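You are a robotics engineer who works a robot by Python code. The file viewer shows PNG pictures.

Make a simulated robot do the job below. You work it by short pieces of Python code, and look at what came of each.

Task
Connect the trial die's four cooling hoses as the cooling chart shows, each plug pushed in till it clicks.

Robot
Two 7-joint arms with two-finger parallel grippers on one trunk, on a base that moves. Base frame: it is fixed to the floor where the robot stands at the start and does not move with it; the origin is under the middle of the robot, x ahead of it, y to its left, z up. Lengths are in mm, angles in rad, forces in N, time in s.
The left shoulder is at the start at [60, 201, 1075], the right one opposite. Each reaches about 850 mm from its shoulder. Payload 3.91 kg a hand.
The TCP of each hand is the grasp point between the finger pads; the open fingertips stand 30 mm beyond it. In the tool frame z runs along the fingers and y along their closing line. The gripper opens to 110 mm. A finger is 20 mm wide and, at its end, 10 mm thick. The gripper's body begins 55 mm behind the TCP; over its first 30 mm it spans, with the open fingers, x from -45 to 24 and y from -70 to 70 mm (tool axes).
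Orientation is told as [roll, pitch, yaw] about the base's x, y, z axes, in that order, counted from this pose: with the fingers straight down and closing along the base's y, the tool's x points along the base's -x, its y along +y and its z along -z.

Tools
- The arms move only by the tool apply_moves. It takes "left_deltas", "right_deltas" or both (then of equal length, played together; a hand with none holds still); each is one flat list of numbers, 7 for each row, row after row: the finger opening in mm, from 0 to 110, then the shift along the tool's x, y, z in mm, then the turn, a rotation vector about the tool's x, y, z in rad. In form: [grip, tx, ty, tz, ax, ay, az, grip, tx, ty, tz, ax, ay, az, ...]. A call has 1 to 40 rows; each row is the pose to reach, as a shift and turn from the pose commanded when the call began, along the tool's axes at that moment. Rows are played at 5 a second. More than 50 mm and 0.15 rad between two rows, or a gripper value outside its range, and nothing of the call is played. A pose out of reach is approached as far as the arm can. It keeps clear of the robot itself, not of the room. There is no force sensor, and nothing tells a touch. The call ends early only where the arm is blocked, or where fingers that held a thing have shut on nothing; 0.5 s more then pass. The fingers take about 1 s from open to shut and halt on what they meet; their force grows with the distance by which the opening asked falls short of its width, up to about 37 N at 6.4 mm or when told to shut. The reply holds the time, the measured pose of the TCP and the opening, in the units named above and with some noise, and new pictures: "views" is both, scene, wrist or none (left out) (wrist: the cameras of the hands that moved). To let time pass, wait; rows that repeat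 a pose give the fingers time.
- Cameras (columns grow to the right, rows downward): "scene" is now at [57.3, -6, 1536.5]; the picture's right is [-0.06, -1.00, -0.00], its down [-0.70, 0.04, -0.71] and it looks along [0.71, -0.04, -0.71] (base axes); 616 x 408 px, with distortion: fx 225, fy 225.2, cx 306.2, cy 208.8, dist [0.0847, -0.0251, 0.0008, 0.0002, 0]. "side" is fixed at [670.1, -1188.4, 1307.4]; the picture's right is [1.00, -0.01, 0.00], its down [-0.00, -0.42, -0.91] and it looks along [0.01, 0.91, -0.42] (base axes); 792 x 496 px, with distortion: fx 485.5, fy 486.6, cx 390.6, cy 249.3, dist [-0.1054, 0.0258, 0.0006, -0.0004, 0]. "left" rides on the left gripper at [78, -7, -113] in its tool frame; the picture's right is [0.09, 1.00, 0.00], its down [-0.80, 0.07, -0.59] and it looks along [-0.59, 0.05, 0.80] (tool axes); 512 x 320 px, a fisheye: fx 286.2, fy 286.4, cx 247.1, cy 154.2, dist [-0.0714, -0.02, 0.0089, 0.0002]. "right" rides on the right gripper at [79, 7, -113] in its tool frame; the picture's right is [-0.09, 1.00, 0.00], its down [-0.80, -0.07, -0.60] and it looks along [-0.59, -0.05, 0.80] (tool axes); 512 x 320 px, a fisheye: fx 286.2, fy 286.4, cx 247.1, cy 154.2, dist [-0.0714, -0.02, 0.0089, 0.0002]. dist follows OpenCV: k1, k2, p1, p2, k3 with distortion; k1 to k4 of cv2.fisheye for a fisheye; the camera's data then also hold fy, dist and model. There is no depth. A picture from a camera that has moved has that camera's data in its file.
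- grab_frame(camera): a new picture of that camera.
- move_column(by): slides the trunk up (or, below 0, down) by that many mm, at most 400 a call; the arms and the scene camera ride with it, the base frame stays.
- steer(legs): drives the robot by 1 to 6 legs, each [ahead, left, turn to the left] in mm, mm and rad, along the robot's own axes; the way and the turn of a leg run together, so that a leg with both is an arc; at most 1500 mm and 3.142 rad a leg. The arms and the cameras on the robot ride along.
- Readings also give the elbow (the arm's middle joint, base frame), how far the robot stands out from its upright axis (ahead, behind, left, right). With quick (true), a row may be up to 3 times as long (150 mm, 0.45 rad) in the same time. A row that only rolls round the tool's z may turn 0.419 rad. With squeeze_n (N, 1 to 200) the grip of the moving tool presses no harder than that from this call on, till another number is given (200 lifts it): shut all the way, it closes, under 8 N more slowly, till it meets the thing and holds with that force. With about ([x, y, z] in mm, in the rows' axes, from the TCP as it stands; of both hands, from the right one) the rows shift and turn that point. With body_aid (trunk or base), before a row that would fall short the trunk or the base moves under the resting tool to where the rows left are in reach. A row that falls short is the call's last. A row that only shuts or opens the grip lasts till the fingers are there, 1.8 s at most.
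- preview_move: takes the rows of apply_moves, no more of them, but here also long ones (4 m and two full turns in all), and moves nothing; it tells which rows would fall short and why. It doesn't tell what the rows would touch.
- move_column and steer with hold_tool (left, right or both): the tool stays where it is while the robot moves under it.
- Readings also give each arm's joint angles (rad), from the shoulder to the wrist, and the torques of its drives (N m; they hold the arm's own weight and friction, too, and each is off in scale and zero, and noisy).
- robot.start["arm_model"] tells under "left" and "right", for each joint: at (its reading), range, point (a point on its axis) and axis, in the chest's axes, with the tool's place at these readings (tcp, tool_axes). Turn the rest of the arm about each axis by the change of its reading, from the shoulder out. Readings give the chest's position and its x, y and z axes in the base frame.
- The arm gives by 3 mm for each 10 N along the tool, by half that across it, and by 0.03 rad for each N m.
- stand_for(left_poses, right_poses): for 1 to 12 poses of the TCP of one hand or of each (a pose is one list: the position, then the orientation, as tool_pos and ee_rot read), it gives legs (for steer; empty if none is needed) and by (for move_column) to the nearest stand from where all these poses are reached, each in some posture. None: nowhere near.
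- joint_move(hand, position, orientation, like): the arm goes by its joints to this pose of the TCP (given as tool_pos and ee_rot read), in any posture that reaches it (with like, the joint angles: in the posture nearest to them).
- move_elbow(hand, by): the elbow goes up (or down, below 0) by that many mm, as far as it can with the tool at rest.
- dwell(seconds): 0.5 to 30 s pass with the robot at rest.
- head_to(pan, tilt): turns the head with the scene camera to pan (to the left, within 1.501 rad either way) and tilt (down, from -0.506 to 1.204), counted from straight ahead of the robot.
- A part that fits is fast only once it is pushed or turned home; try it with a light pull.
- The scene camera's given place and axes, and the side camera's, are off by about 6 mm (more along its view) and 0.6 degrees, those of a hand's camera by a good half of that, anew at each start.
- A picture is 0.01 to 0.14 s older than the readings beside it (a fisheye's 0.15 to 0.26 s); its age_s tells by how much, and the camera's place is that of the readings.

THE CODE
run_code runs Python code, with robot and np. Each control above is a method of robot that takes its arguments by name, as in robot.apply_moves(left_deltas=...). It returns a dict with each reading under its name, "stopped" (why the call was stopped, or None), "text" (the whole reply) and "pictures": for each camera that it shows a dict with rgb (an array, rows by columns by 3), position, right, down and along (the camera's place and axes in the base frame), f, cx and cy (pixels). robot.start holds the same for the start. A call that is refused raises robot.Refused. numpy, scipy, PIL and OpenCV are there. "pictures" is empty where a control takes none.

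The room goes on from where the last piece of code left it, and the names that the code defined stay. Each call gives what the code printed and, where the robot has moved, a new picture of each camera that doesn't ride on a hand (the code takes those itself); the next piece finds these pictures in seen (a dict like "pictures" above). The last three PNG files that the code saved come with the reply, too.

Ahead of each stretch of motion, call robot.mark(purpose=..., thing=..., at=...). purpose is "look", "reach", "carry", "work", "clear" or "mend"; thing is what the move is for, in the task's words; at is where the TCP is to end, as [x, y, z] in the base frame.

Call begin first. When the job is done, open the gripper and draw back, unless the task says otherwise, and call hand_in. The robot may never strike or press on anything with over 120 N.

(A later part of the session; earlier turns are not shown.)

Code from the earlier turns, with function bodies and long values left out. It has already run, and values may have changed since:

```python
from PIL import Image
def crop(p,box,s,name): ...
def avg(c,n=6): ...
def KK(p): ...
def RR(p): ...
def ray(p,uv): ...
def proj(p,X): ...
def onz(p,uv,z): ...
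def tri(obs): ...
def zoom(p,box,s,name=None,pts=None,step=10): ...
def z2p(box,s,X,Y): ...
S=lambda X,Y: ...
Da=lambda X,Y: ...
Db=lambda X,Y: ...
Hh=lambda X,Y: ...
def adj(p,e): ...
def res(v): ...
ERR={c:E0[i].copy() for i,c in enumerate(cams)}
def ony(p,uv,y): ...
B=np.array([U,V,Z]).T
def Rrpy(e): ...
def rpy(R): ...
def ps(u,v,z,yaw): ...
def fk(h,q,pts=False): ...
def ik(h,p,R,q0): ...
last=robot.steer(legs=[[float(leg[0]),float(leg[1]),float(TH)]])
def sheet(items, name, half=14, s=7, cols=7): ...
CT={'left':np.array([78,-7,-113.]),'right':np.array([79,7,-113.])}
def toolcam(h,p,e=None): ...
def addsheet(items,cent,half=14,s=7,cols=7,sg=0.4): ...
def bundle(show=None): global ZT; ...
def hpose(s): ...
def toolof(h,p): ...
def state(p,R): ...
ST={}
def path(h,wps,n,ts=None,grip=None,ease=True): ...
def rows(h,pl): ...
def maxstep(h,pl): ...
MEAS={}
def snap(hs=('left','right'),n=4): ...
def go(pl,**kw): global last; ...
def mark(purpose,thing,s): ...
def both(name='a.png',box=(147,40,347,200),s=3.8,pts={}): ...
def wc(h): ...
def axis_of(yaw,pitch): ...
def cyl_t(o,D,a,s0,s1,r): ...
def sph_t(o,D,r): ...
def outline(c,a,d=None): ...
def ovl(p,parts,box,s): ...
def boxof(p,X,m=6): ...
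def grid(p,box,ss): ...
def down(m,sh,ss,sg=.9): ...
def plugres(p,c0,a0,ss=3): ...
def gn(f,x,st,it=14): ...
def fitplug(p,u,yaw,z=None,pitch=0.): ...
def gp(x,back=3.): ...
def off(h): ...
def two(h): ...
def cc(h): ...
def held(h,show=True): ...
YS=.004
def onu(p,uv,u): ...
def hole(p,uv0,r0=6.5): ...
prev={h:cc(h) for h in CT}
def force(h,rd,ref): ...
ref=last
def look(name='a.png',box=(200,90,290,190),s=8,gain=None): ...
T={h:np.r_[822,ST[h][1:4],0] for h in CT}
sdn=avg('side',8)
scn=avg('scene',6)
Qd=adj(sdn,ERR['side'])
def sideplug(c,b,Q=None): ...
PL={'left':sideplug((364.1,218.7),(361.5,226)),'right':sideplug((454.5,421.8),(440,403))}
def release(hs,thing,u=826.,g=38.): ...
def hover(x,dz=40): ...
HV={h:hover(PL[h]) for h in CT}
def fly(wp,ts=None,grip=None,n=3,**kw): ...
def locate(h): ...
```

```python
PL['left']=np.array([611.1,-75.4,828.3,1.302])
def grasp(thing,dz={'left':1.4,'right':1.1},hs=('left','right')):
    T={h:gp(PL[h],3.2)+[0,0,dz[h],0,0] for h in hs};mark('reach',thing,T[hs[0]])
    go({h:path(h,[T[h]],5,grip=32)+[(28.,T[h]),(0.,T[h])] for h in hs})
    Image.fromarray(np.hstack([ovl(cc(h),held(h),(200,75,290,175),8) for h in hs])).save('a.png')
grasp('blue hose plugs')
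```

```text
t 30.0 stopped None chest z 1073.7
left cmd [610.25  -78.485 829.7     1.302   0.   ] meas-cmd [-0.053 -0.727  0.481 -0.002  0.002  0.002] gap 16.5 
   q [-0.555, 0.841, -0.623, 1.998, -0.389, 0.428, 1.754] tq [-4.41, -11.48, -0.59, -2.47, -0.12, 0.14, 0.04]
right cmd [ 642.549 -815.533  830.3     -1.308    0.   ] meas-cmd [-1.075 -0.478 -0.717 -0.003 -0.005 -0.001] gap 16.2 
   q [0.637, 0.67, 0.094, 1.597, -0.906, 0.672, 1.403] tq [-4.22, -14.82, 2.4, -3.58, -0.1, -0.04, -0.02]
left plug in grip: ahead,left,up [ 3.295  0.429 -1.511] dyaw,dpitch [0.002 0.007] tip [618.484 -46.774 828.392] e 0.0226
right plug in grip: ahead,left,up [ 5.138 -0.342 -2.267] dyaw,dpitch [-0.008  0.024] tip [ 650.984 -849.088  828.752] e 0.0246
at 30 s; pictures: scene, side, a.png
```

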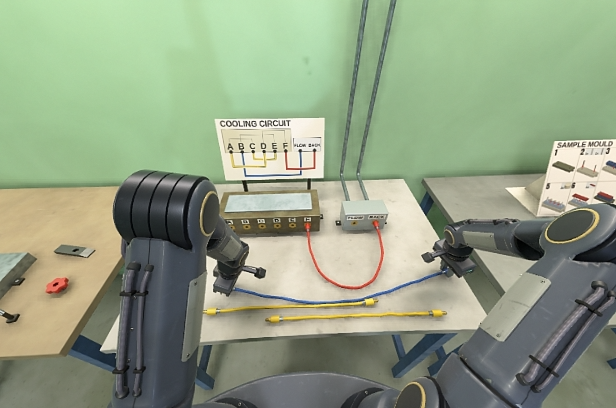

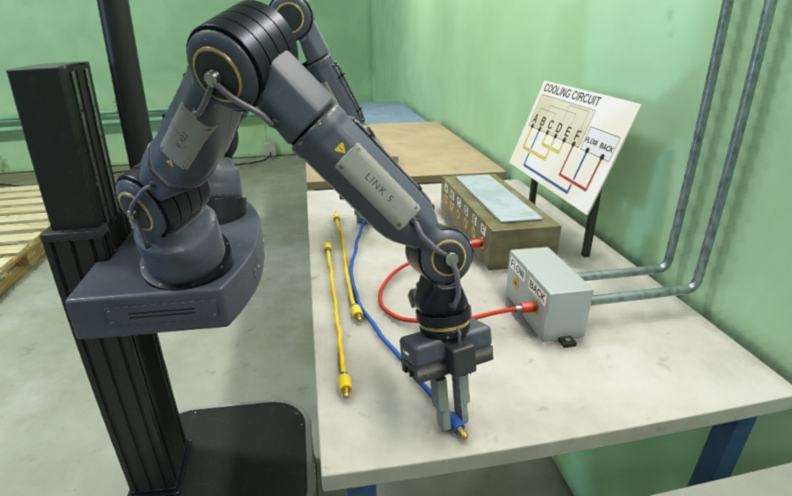

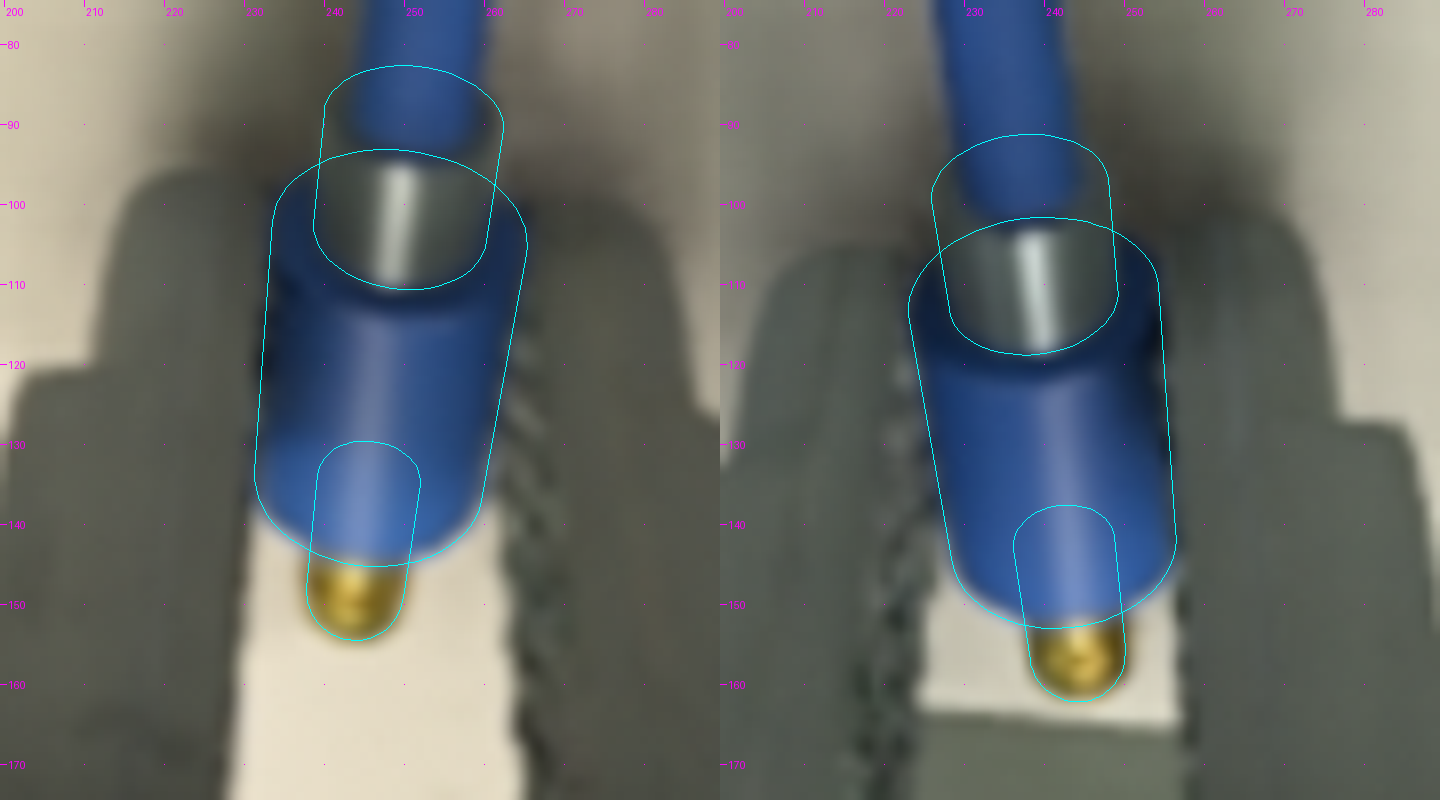

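```python
c,ax,n=hole(prev['right'],(353.9,170.3));Xf=onu(prev['right'],c,842.5);print('FLOW',Xf)
eL=[798,-109.2,866,YS];eR=[799,Xf[1],866,YS]
mark('carry','blue hose to B and FLOW',eL)
fly({'left':[[625,-80,920,1.28],[735,-85,948,1.06],[788,-106,908,.16],eL],
     'right':[[652,-814,920,-1.29],[742,-783,948,-1.06],[789,-560,908,-.16],eR]},[.17,.42,.86,1])
def sock(h,k,u,v):
    p=cc(h);uv=proj(p,B@[u,v,864.5]);return uv
both(box=(170,90,330,200),s=4.7,pts={'left':sock('left','B',841.5,-108.4),'right':sock('right','FLOW',842.5,Xf[1])},name='b.png')
look()
```

```text
FLOW [ 842.5   -536.526  863.069]
rows 27
t 36.5 stopped None chest z 1075.0
left cmd [ 798.    -109.2    866.       0.004    0.   ] meas-cmd [ 0.834 -0.348 -1.113  0.002  0.001 -0.001] gap 16.5 
   q [-0.087, 0.88, -0.106, 1.419, -0.463, 0.628, 0.333] tq [-6.45, -16.1, 1.63, -4.49, -0.14, -0.16, 0.03]
right cmd [ 799.    -536.526  866.       0.004    0.   ] meas-cmd [ 0.421 -0.17  -0.94  -0.004 -0.004 -0.   ] gap 16.2 
   q [0.309, 0.892, 0.429, 1.422, -0.976, 0.812, 0.557] tq [-5.6, -15.94, 4.47, -4.14, -0.19, -0.29, -0.02]
at 37 s; pictures: scene, side, b.png, a.png
```

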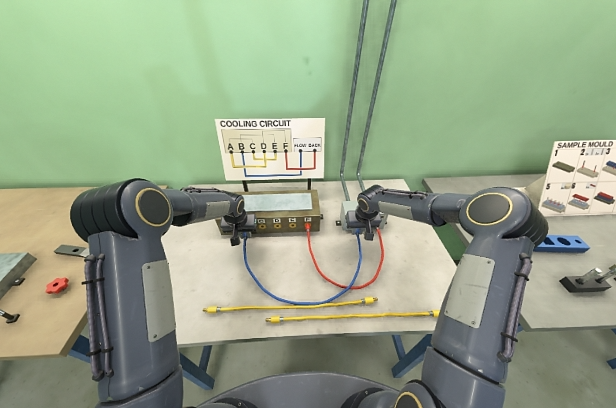

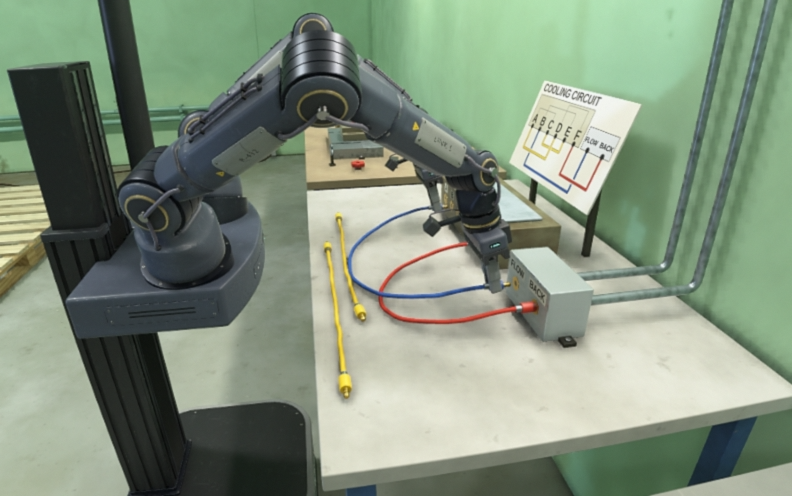

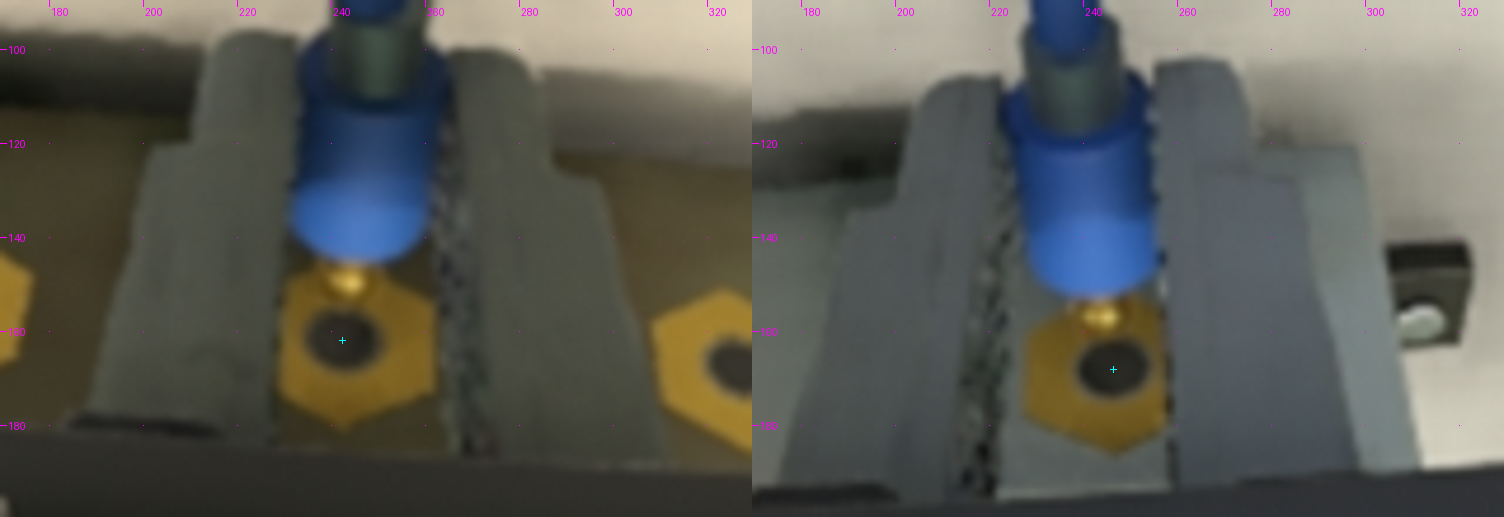

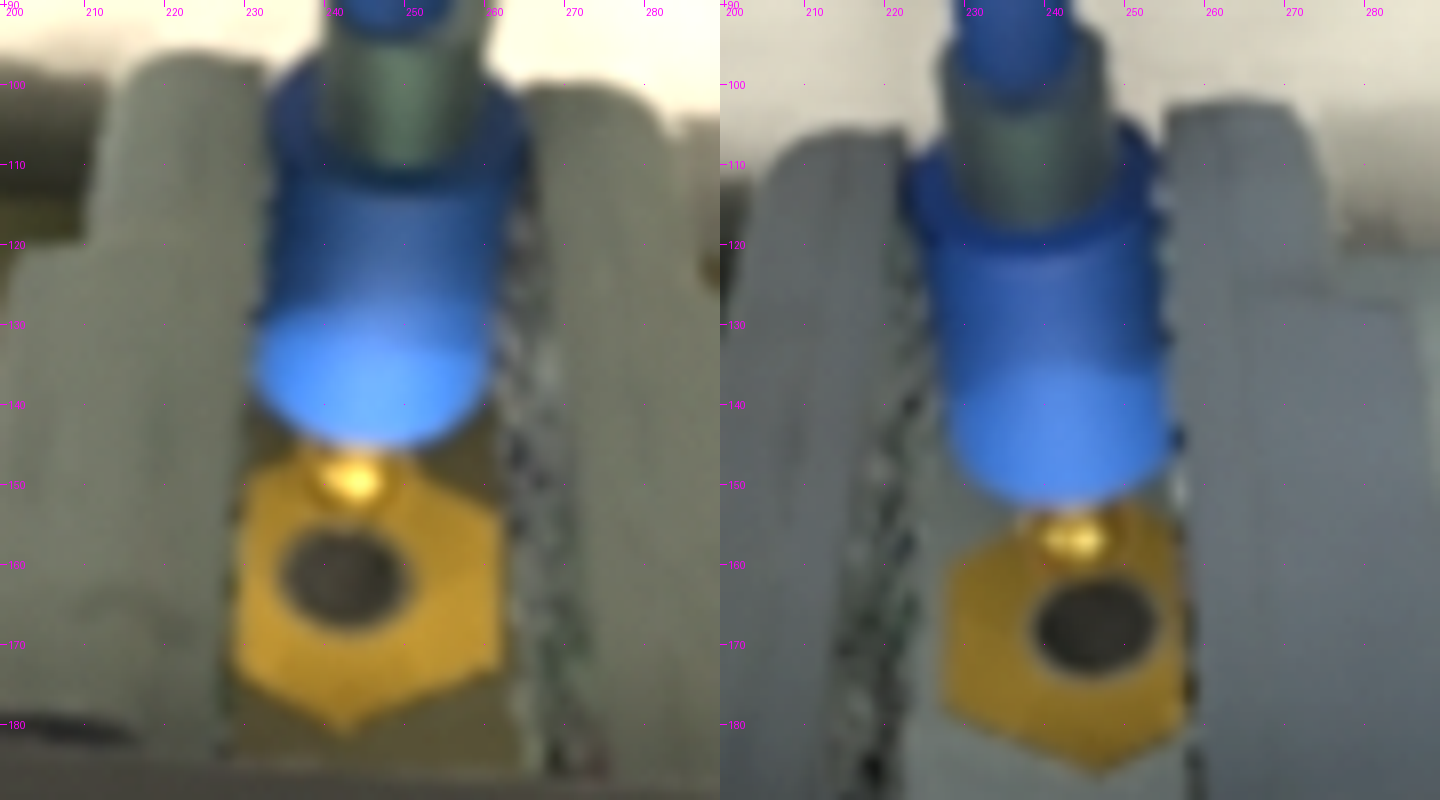

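```python
REF={}
def push(trim,stop,thing,over=13.5):
    pl={}
    for h in trim:
        REF[h]=last;s=ST[h]+[0,*trim[h],0,0];u0=s[0];us=stop[h]
        uu=[(u0+us-19)/2,us-18,us-13,us-8,us-2,us+4,us+9.5,us+over,us+over]
        pl[h]=[(0.,np.array([u,s[1]+(u-u0)*YS,s[2],s[3],max(0,u-us+2)*.0016])) for u in uu]
    mark('work',thing,pl[list(pl)[0]][-1][1]);go(pl)
    for h in trim: print(h,'force',1000*force(h,last,REF[h]),'at u',MEAS[h][0])
def pull(us,thing):
    T={h:np.r_[us[h],ST[h][1:4],0] for h in us};mark('work',thing+', light pull',T[list(T)[0]])
    go({h:path(h,[T[h]],4) for h in T})
    for h in us: print(h,'force',1000*force(h,last,REF[h]),'at u',MEAS[h][0])
push({'left':(.2,.2),'right':(0,.1)},{'left':825.5,'right':826.2},'blue plugs into B and FLOW')
look()
```

```text
t 38.5 stopped None chest z 1073.8
left cmd [ 839.    -108.836  866.2      0.004    0.025] meas-cmd [-12.643   0.539  -0.152   0.001  -0.032   0.003] gap 16.5 
   q [-0.061, 0.963, -0.079, 1.243, -0.436, 0.728, 0.281] tq [-8.37, -20.75, 3.87, -13.49, -0.63, -5.64, -0.02]
right cmd [ 839.7   -536.363  866.1      0.004    0.025] meas-cmd [-13.201  -0.495  -0.154  -0.002  -0.034  -0.001] gap 16.2 
   q [0.298, 0.983, 0.463, 1.251, -0.963, 0.895, 0.483] tq [-8.65, -20.18, 7.25, -12.18, -1.99, -5.34, -0.01]
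left force [24.987 -2.697 -1.462] at u 826.3566559879156
right force [25.044  1.183 -0.498] at u 826.4993238437393
at 38 s; pictures: scene, side, a.png
```

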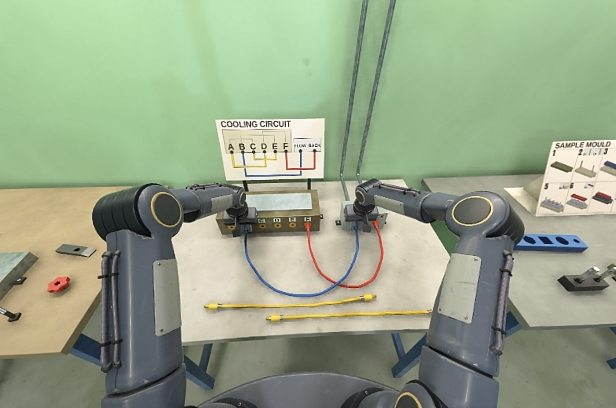

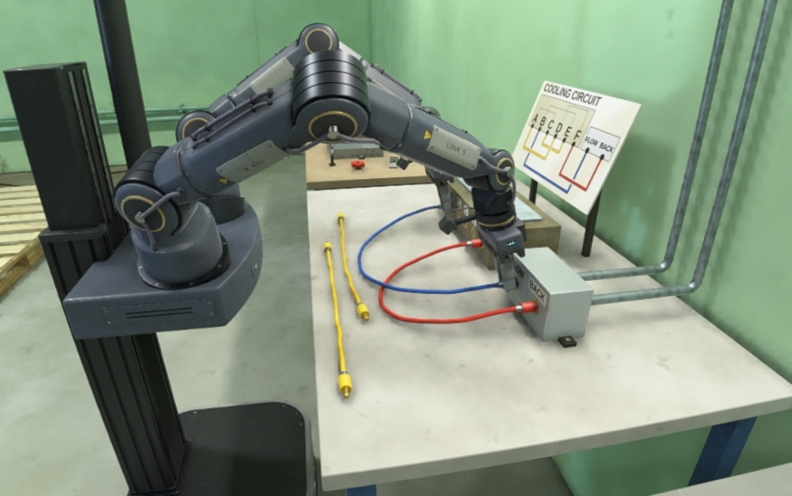

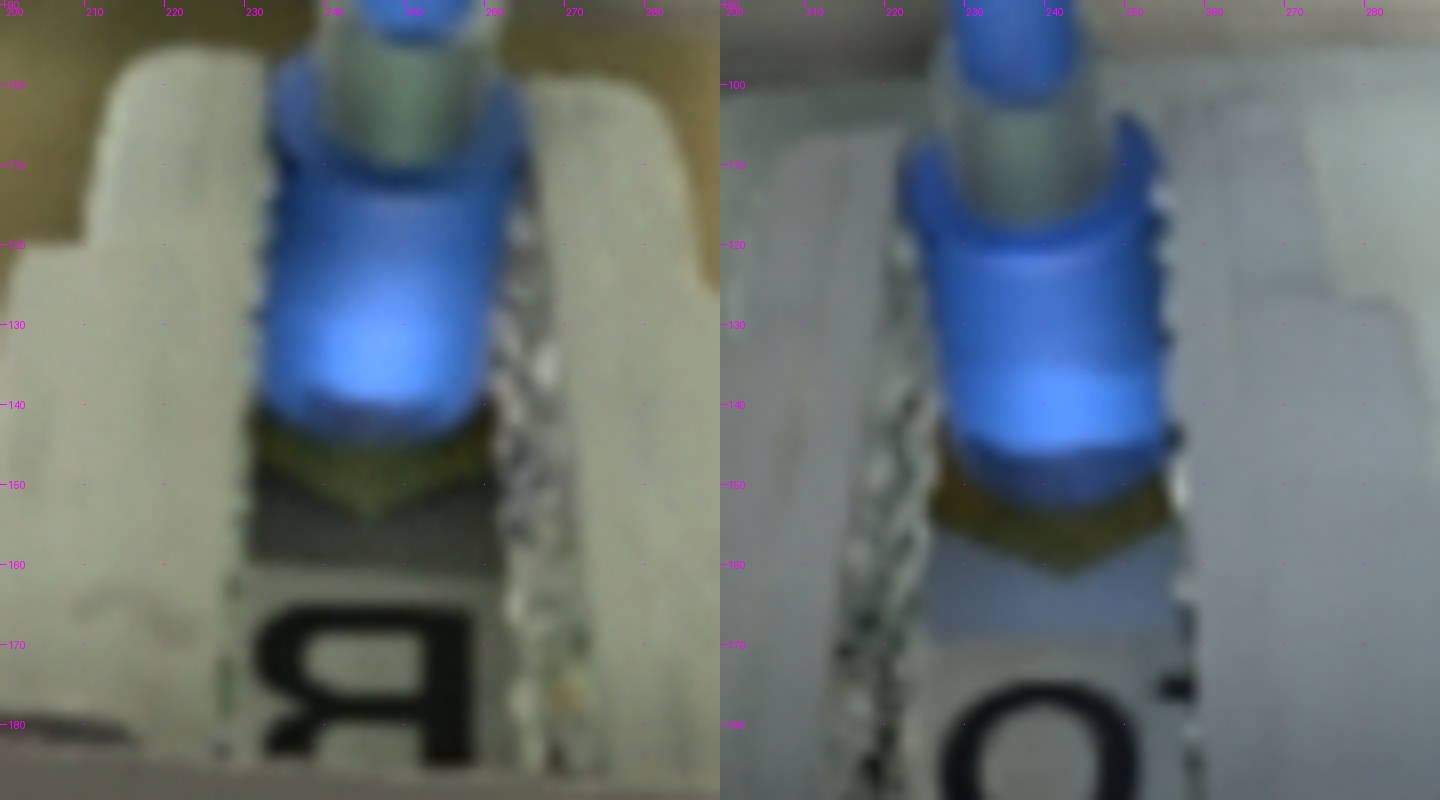

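```python
pull({'left':819.5,'right':820.2},'blue plugs')
look()
sdn=avg('side',8);scn=avg('scene',6);Qd=adj(sdn,ERR['side']);Qc=adj(scn,ERR['scene'])
Image.fromarray(np.hstack([zoom(sdn,(310,200,380,270),10),zoom(sdn,(325,270,395,340),10)])).save('b.png')
zoom(scn,(190,200,450,340),5.5,'c.png')
```

```text
t 39.5 stopped None chest z 1075.7
left cmd [ 819.5   -108.836  866.2      0.004    0.   ] meas-cmd [ 6.517  1.192 -0.458  0.003  0.011 -0.001] gap 16.5 
   q [-0.073, 0.925, -0.093, 1.312, -0.447, 0.672, 0.304] tq [-7.86, -15.83, 2.96, -0.12, 0.65, 2.08, -0.05]
right cmd [ 820.2   -536.363  866.1      0.004    0.   ] meas-cmd [ 5.237 -0.441 -0.003 -0.002  0.008 -0.001] gap 16.2 
   q [0.302, 0.942, 0.45, 1.319, -0.977, 0.848, 0.52] tq [-4.48, -16.22, 3.48, -0.8, 0.45, 1.36, -0.01]
left force [-12.89   -2.581   4.299] at u 826.0171115648665
right force [-9.21  -0.482  1.355] at u 825.4367802817746
at 40 s; pictures: scene, side, a.png, b.png, c.png
```

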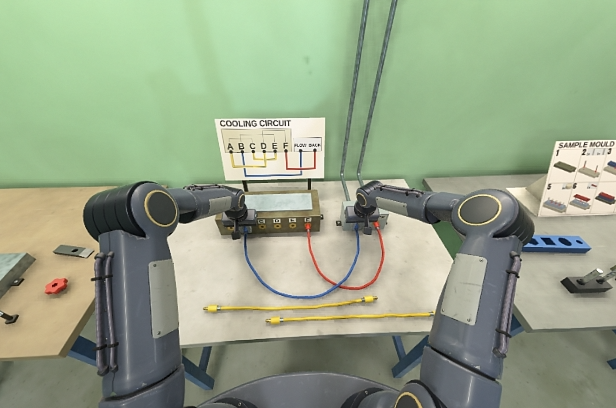

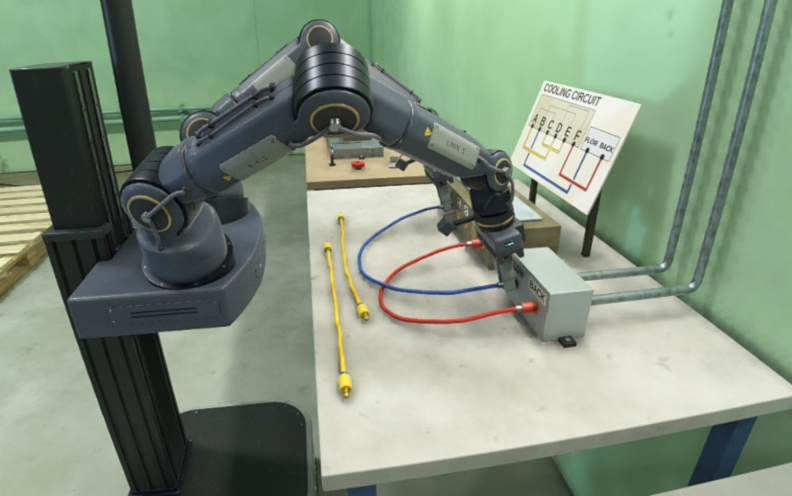

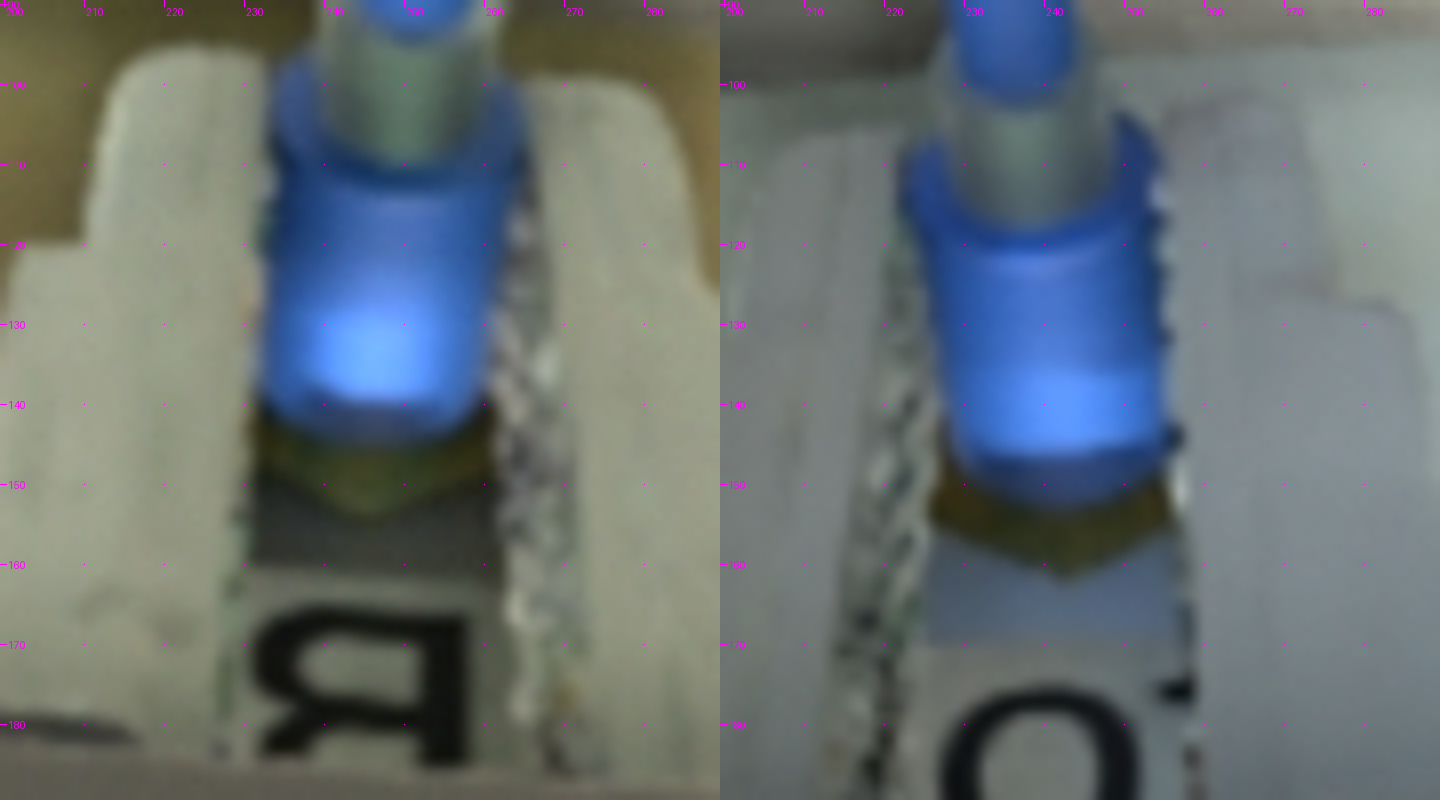

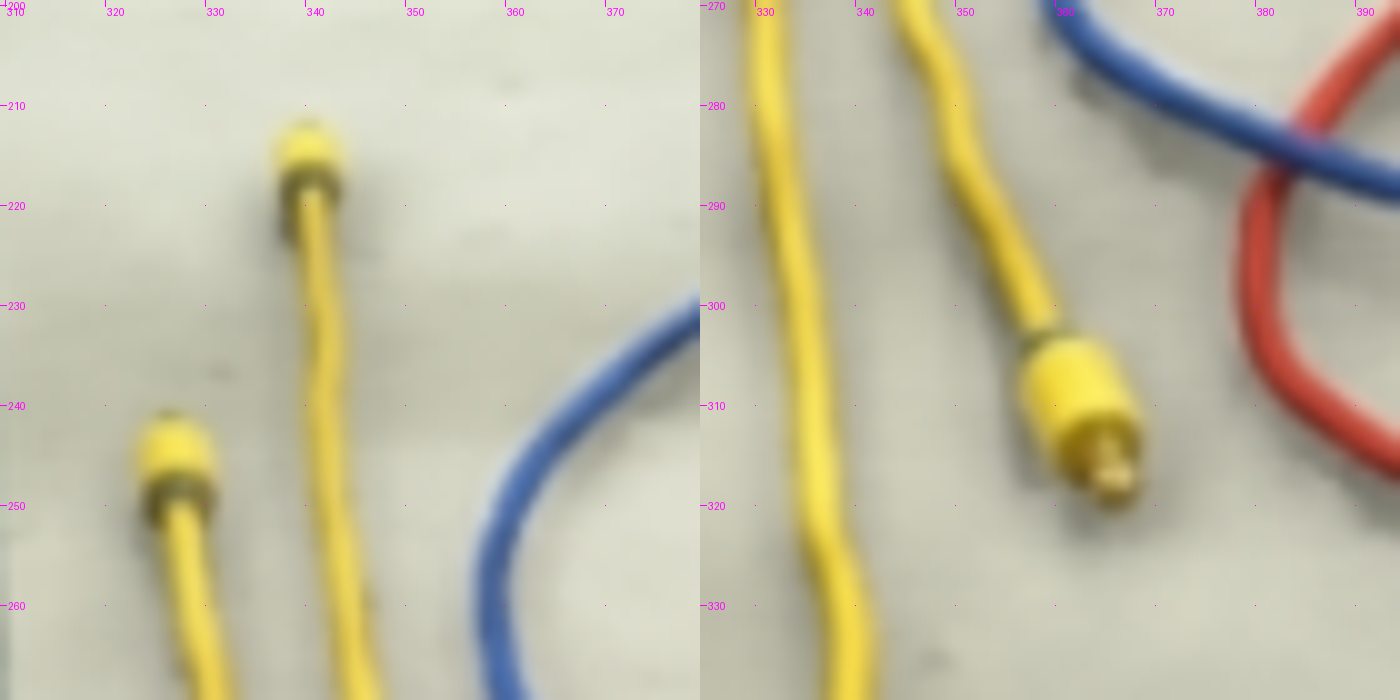

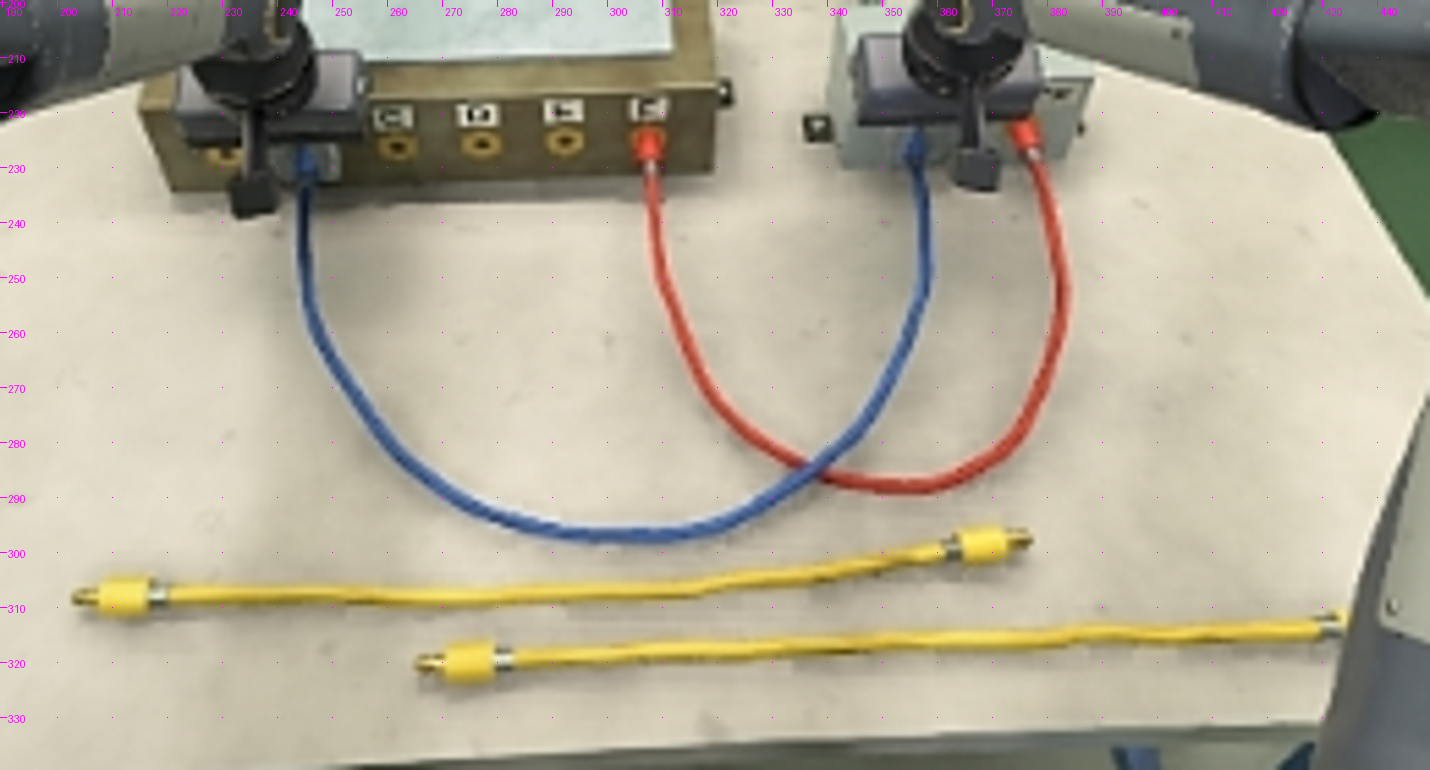

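```python
Sc=lambda X,Y:z2p((190,200),5.5,X,Y)
PL={'left':sideplug(Sc(124,596),Sc(180,594),Qc),'right':sideplug(Sc(984,545),Sc(930,553),Qc)};print(PL,sideplug((340.3,215.8),(341,222)),sideplug((362.8,310.7),(357.5,300)))
release(['left','right'],'blue hose plugs',825.5)
look('b.png')
HV={h:hover(PL[h]) for h in CT}
mark('reach','yellow hose plugs',HV['left'])
fly({'left':[[812,-108,900,.03],[685,-80,912,.78],HV['left']],'right':[[812,-536,900,-.03],[688,-526,912,-.74],HV['right']]},[.13,.57,1])
Image.fromarray(np.hstack([locate(h) for h in CT])).save('a.png')
```

```text
{'left': array([550.201, -42.862, 829.2  ,   1.557]), 'right': array([ 554.666, -524.723,  829.2  ,   -1.476])} [548.954 -45.788 829.2     1.541] [ 554.414 -526.771  829.2     -1.441]
t 40.4 stopped None chest z 1075.7
left cmd [ 825.5   -108.836  866.2      0.004    0.   ] meas-cmd [-1.653 -1.623 -0.819 -0.     0.002  0.003] gap 38.4 
   q [-0.072, 0.937, -0.089, 1.29, -0.443, 0.695, 0.297] tq [-6.7, -17.83, 1.93, -4.26, -0.02, -0.09, 0.07]
right cmd [ 825.5   -536.363  866.1      0.004    0.   ] meas-cmd [ 0.36  -0.853  1.682 -0.002  0.001 -0.   ] gap 38.5 
   q [0.3, 0.953, 0.454, 1.297, -0.967, 0.866, 0.504] tq [-6.04, -16.46, 4.59, -4.13, -0.04, -0.16, -0.09]
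rows 25
t 45.9 stopped None chest z 1076.4
left cmd [550.065 -52.861 869.2     1.557   0.   ] meas-cmd [ 0.544 -0.18   0.465 -0.    -0.001  0.001] gap 38.4 
   q [-0.682, 0.679, -0.78, 2.166, -0.332, 0.489, 1.876] tq [-3.64, -8.43, -0.39, -2.28, -0.04, 0.19, 0.07]
right cmd [ 553.717 -514.768  869.2     -1.476    0.   ] meas-cmd [-1.423 -0.249  0.775 -0.    -0.003 -0.001] gap 38.5 
   q [-0.099, 0.572, 0.093, 2.168, -1.011, 0.799, 2.524] tq [-3.5, -9.63, 2.31, -2.69, -0.01, 0.31, -0.1]
left plug [550.27  -42.049 829.2     1.523] 0.0211 free z [550.27  -42.049 829.2     1.523] 0.0211
right plug [ 556.109 -523.629  829.2     -1.457] 0.0209 free z [ 556.085 -522.932  830.103   -1.456] 0.0208
at 46 s; pictures: scene, side, b.png, a.png
```

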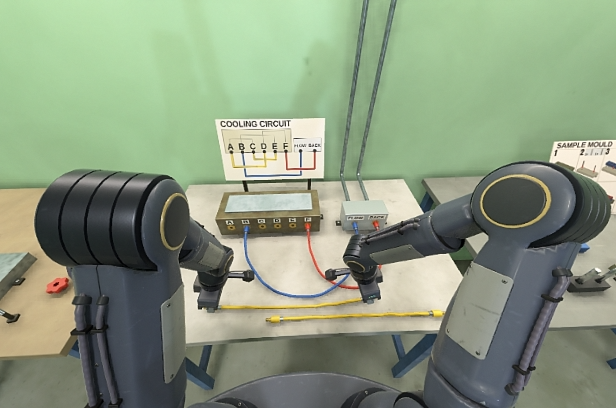

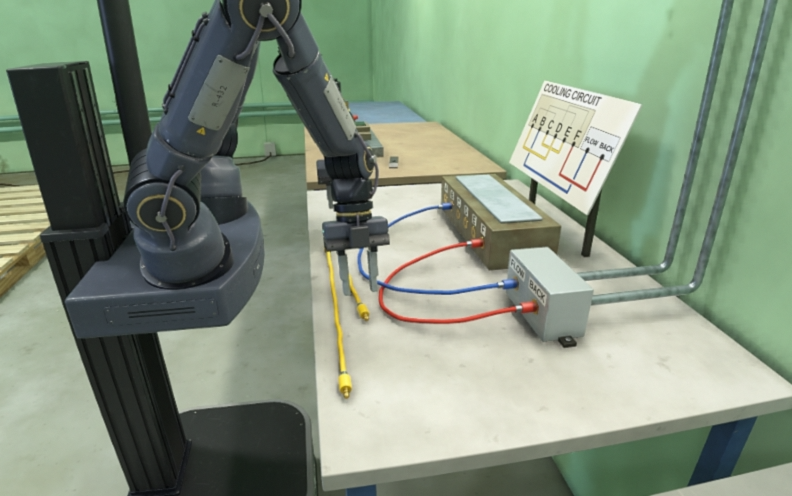

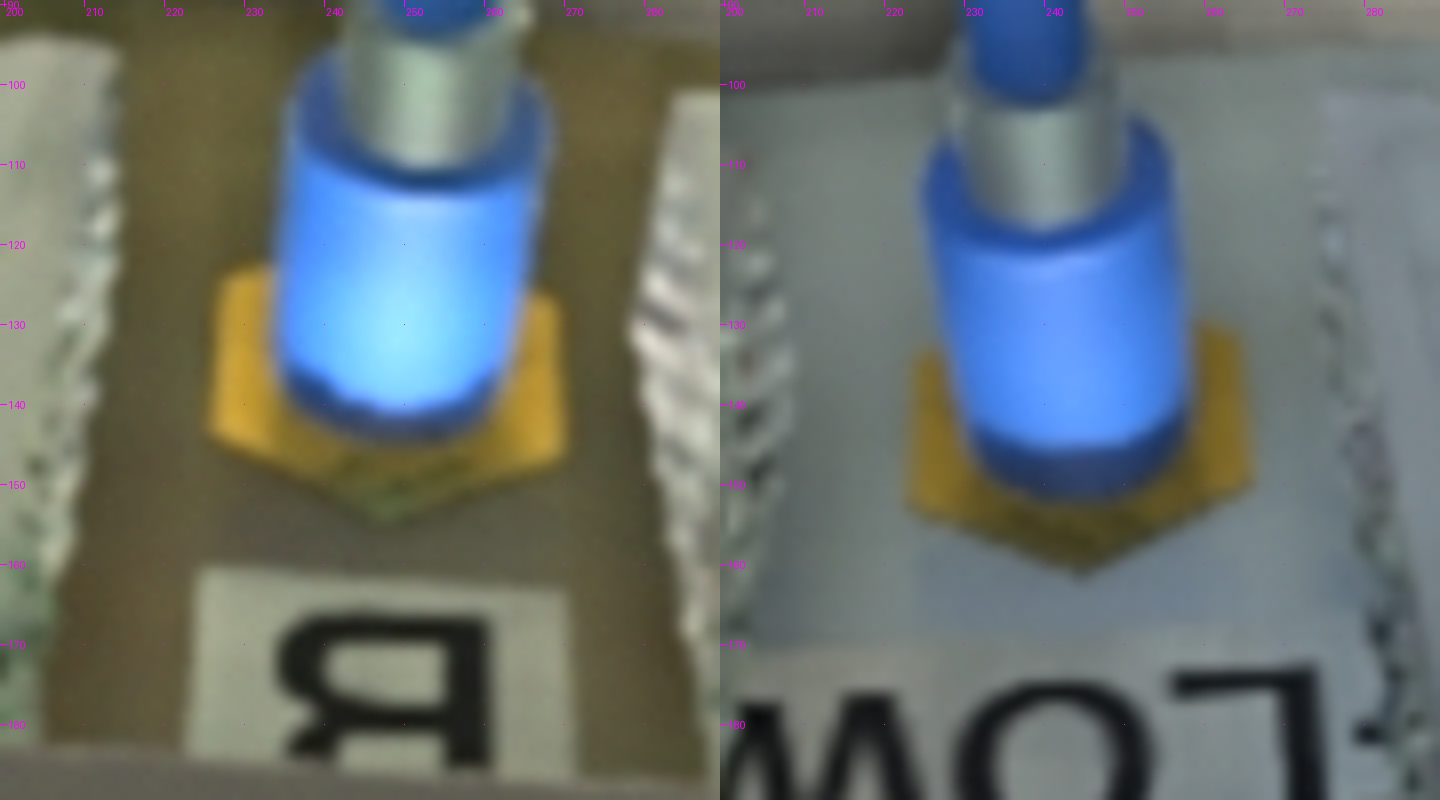

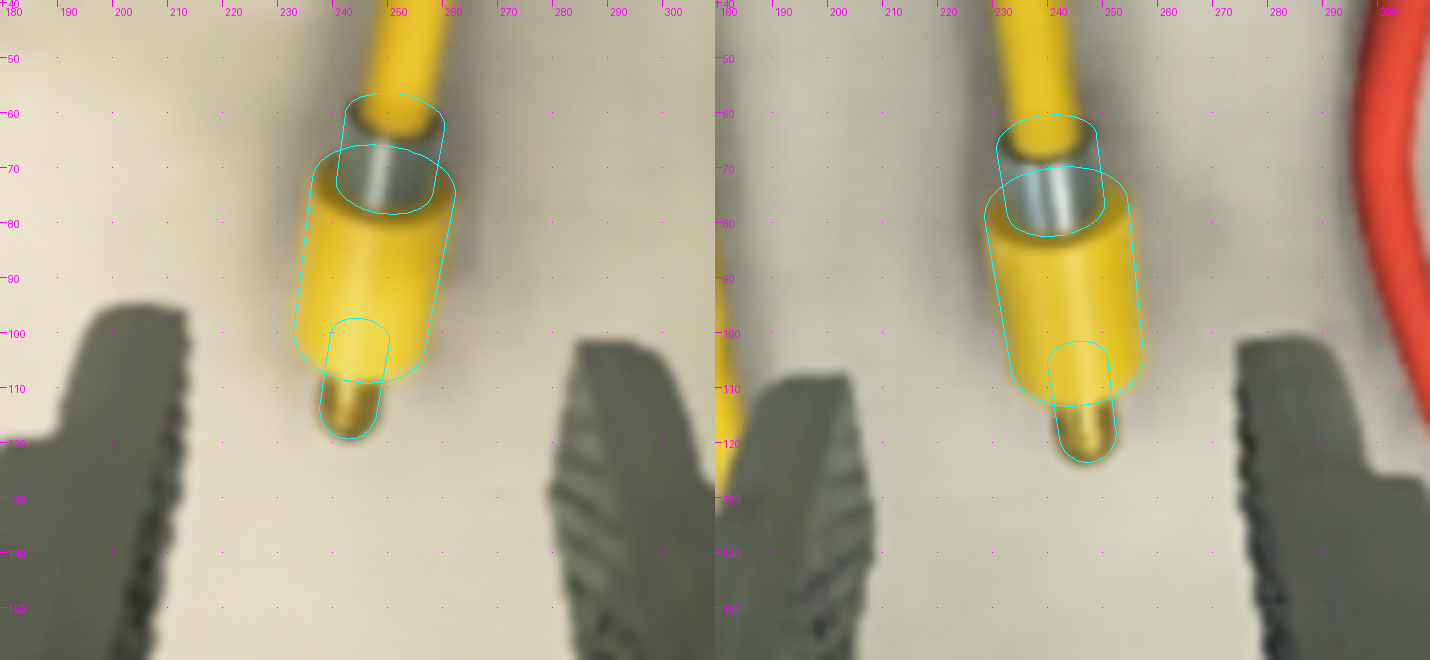

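```python
PL['left']+=[0,.5,-.6,0]
grasp('yellow hose plugs',{'left':1.2,'right':.8})
```

```text
t 48.4 stopped None chest z 1075.9
left cmd [550.117 -44.745 829.8     1.523   0.   ] meas-cmd [ 0.347  0.369  0.979 -0.005  0.002  0.005] gap 16.6 
   q [-0.585, 0.796, -0.742, 2.168, -0.333, 0.346, 1.847] tq [-3.94, -9.91, -0.89, -1.78, -0.13, 0.2, 0.02]
right cmd [ 555.744 -520.45   830.      -1.457    0.   ] meas-cmd [-1.172 -0.224  1.073 -0.001 -0.002  0.002] gap 16.4 
   q [-0.089, 0.682, 0.031, 2.166, -1.145, 0.702, 2.618] tq [-3.73, -10.16, 1.87, -1.69, -0.06, 0.21, -0.06]
left plug in grip: ahead,left,up [ 2.281  0.506 -1.577] dyaw,dpitch [0.006 0.015] tip [550.945 -13.006 828.657] e 0.0267
right plug in grip: ahead,left,up [ 5.788 -0.391 -3.798] dyaw,dpitch [-0.003  0.029] tip [ 559.274 -555.516  827.051] e 0.0246
at 48 s; pictures: scene, side, a.png
```

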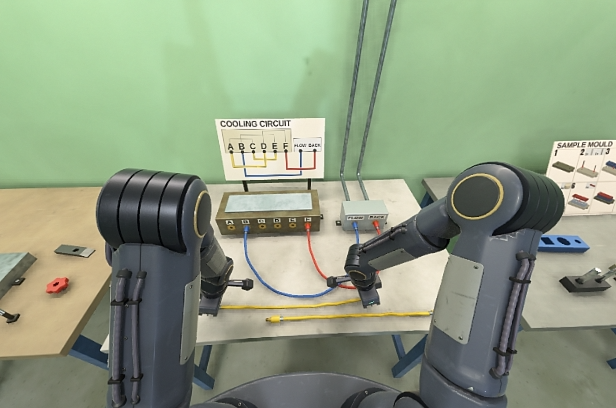

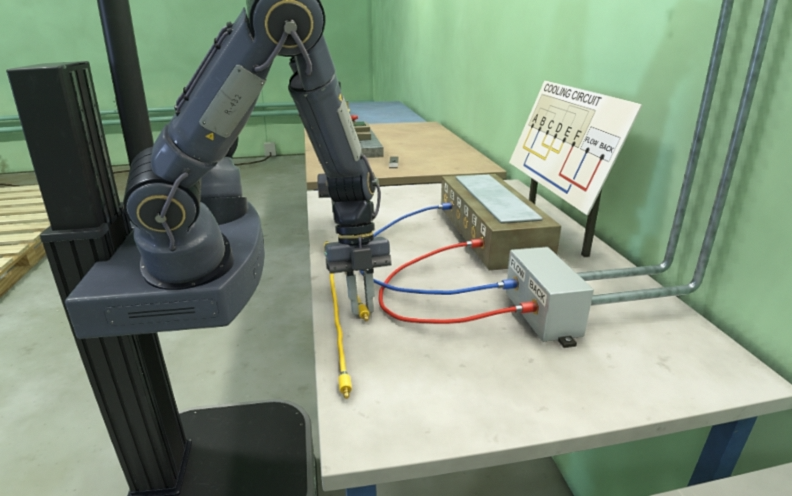

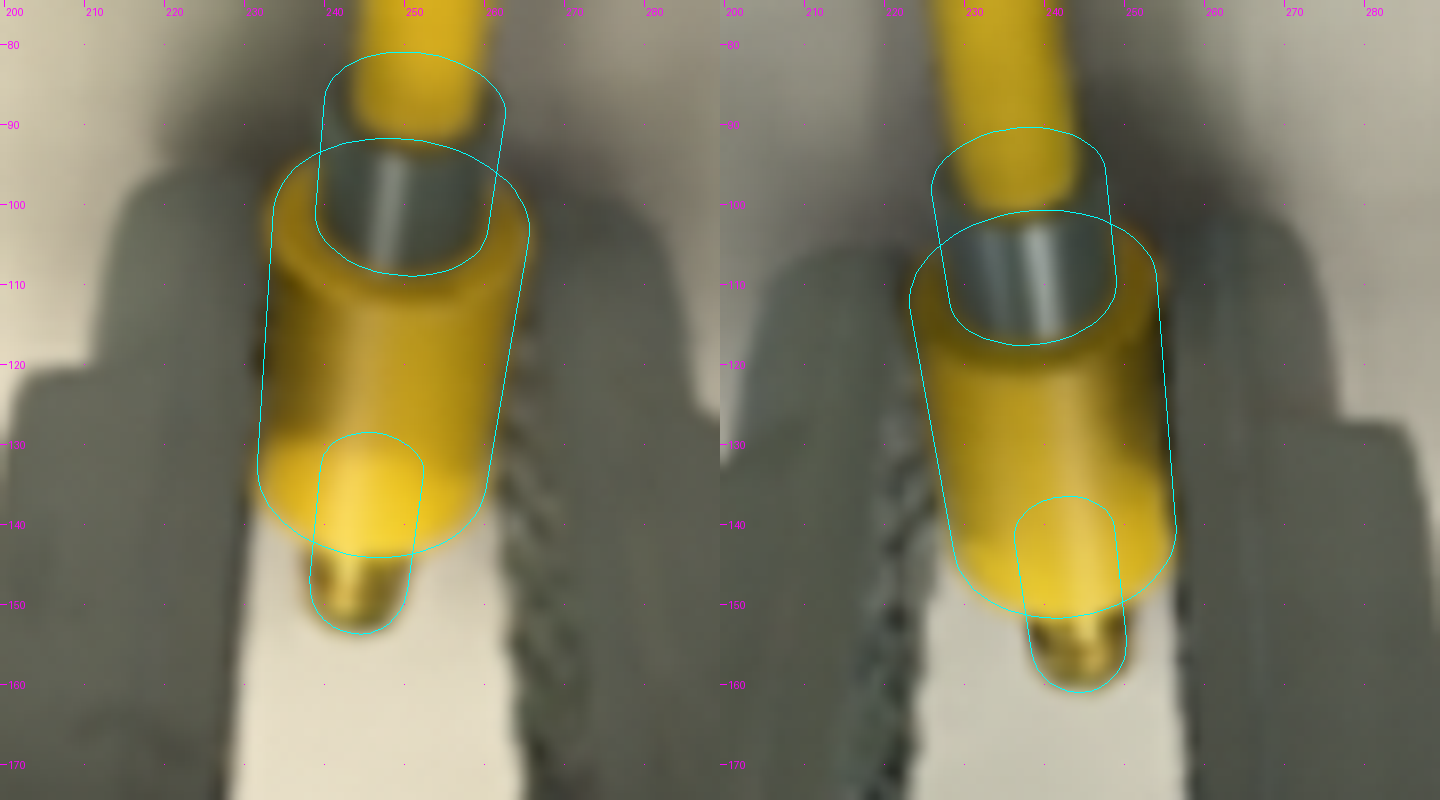

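```python
eL=[798,-48,866.4,YS];eR=[799,-227.8,866.6,YS]
mark('carry','yellow hose to A and D',eL)
fly({'left':[[562,-46,895,1.48],[690,-47,925,.92],[785,-48,893,.1],eL],
     'right':[[566,-515,895,-1.42],[690,-425,925,-.9],[785,-248,893,-.1],eR]},[.15,.5,.87,1])
both(box=(150,90,350,200),s=3.8,pts={'left':sock('left','A',841.3,-47.4),'right':sock('right','D',842,-228.1)},name='b.png')
look()
```

```text
rows 29
t 55.2 stopped None chest z 1072.9
left cmd [798.    -48.    866.4     0.004   0.   ] meas-cmd [-0.656 -0.017 -0.48   0.004 -0.006 -0.004] gap 16.6 
   q [0.04, 0.841, -0.086, 1.398, -0.424, 0.646, 0.18] tq [-6.16, -16.11, 1.9, -4.35, 0.01, -0.27, 0.08]
right cmd [ 799.    -227.8    866.6      0.004    0.   ] meas-cmd [-1.132  0.056  0.005 -0.004 -0.005  0.   ] gap 16.4 
   q [-0.291, 1.267, 0.443, 1.026, -1.028, 1.052, 0.991] tq [-5.87, -18.89, 4.01, -3.91, -0.17, -0.26, -0.06]
at 55 s; pictures: scene, side, b.png, a.png
```

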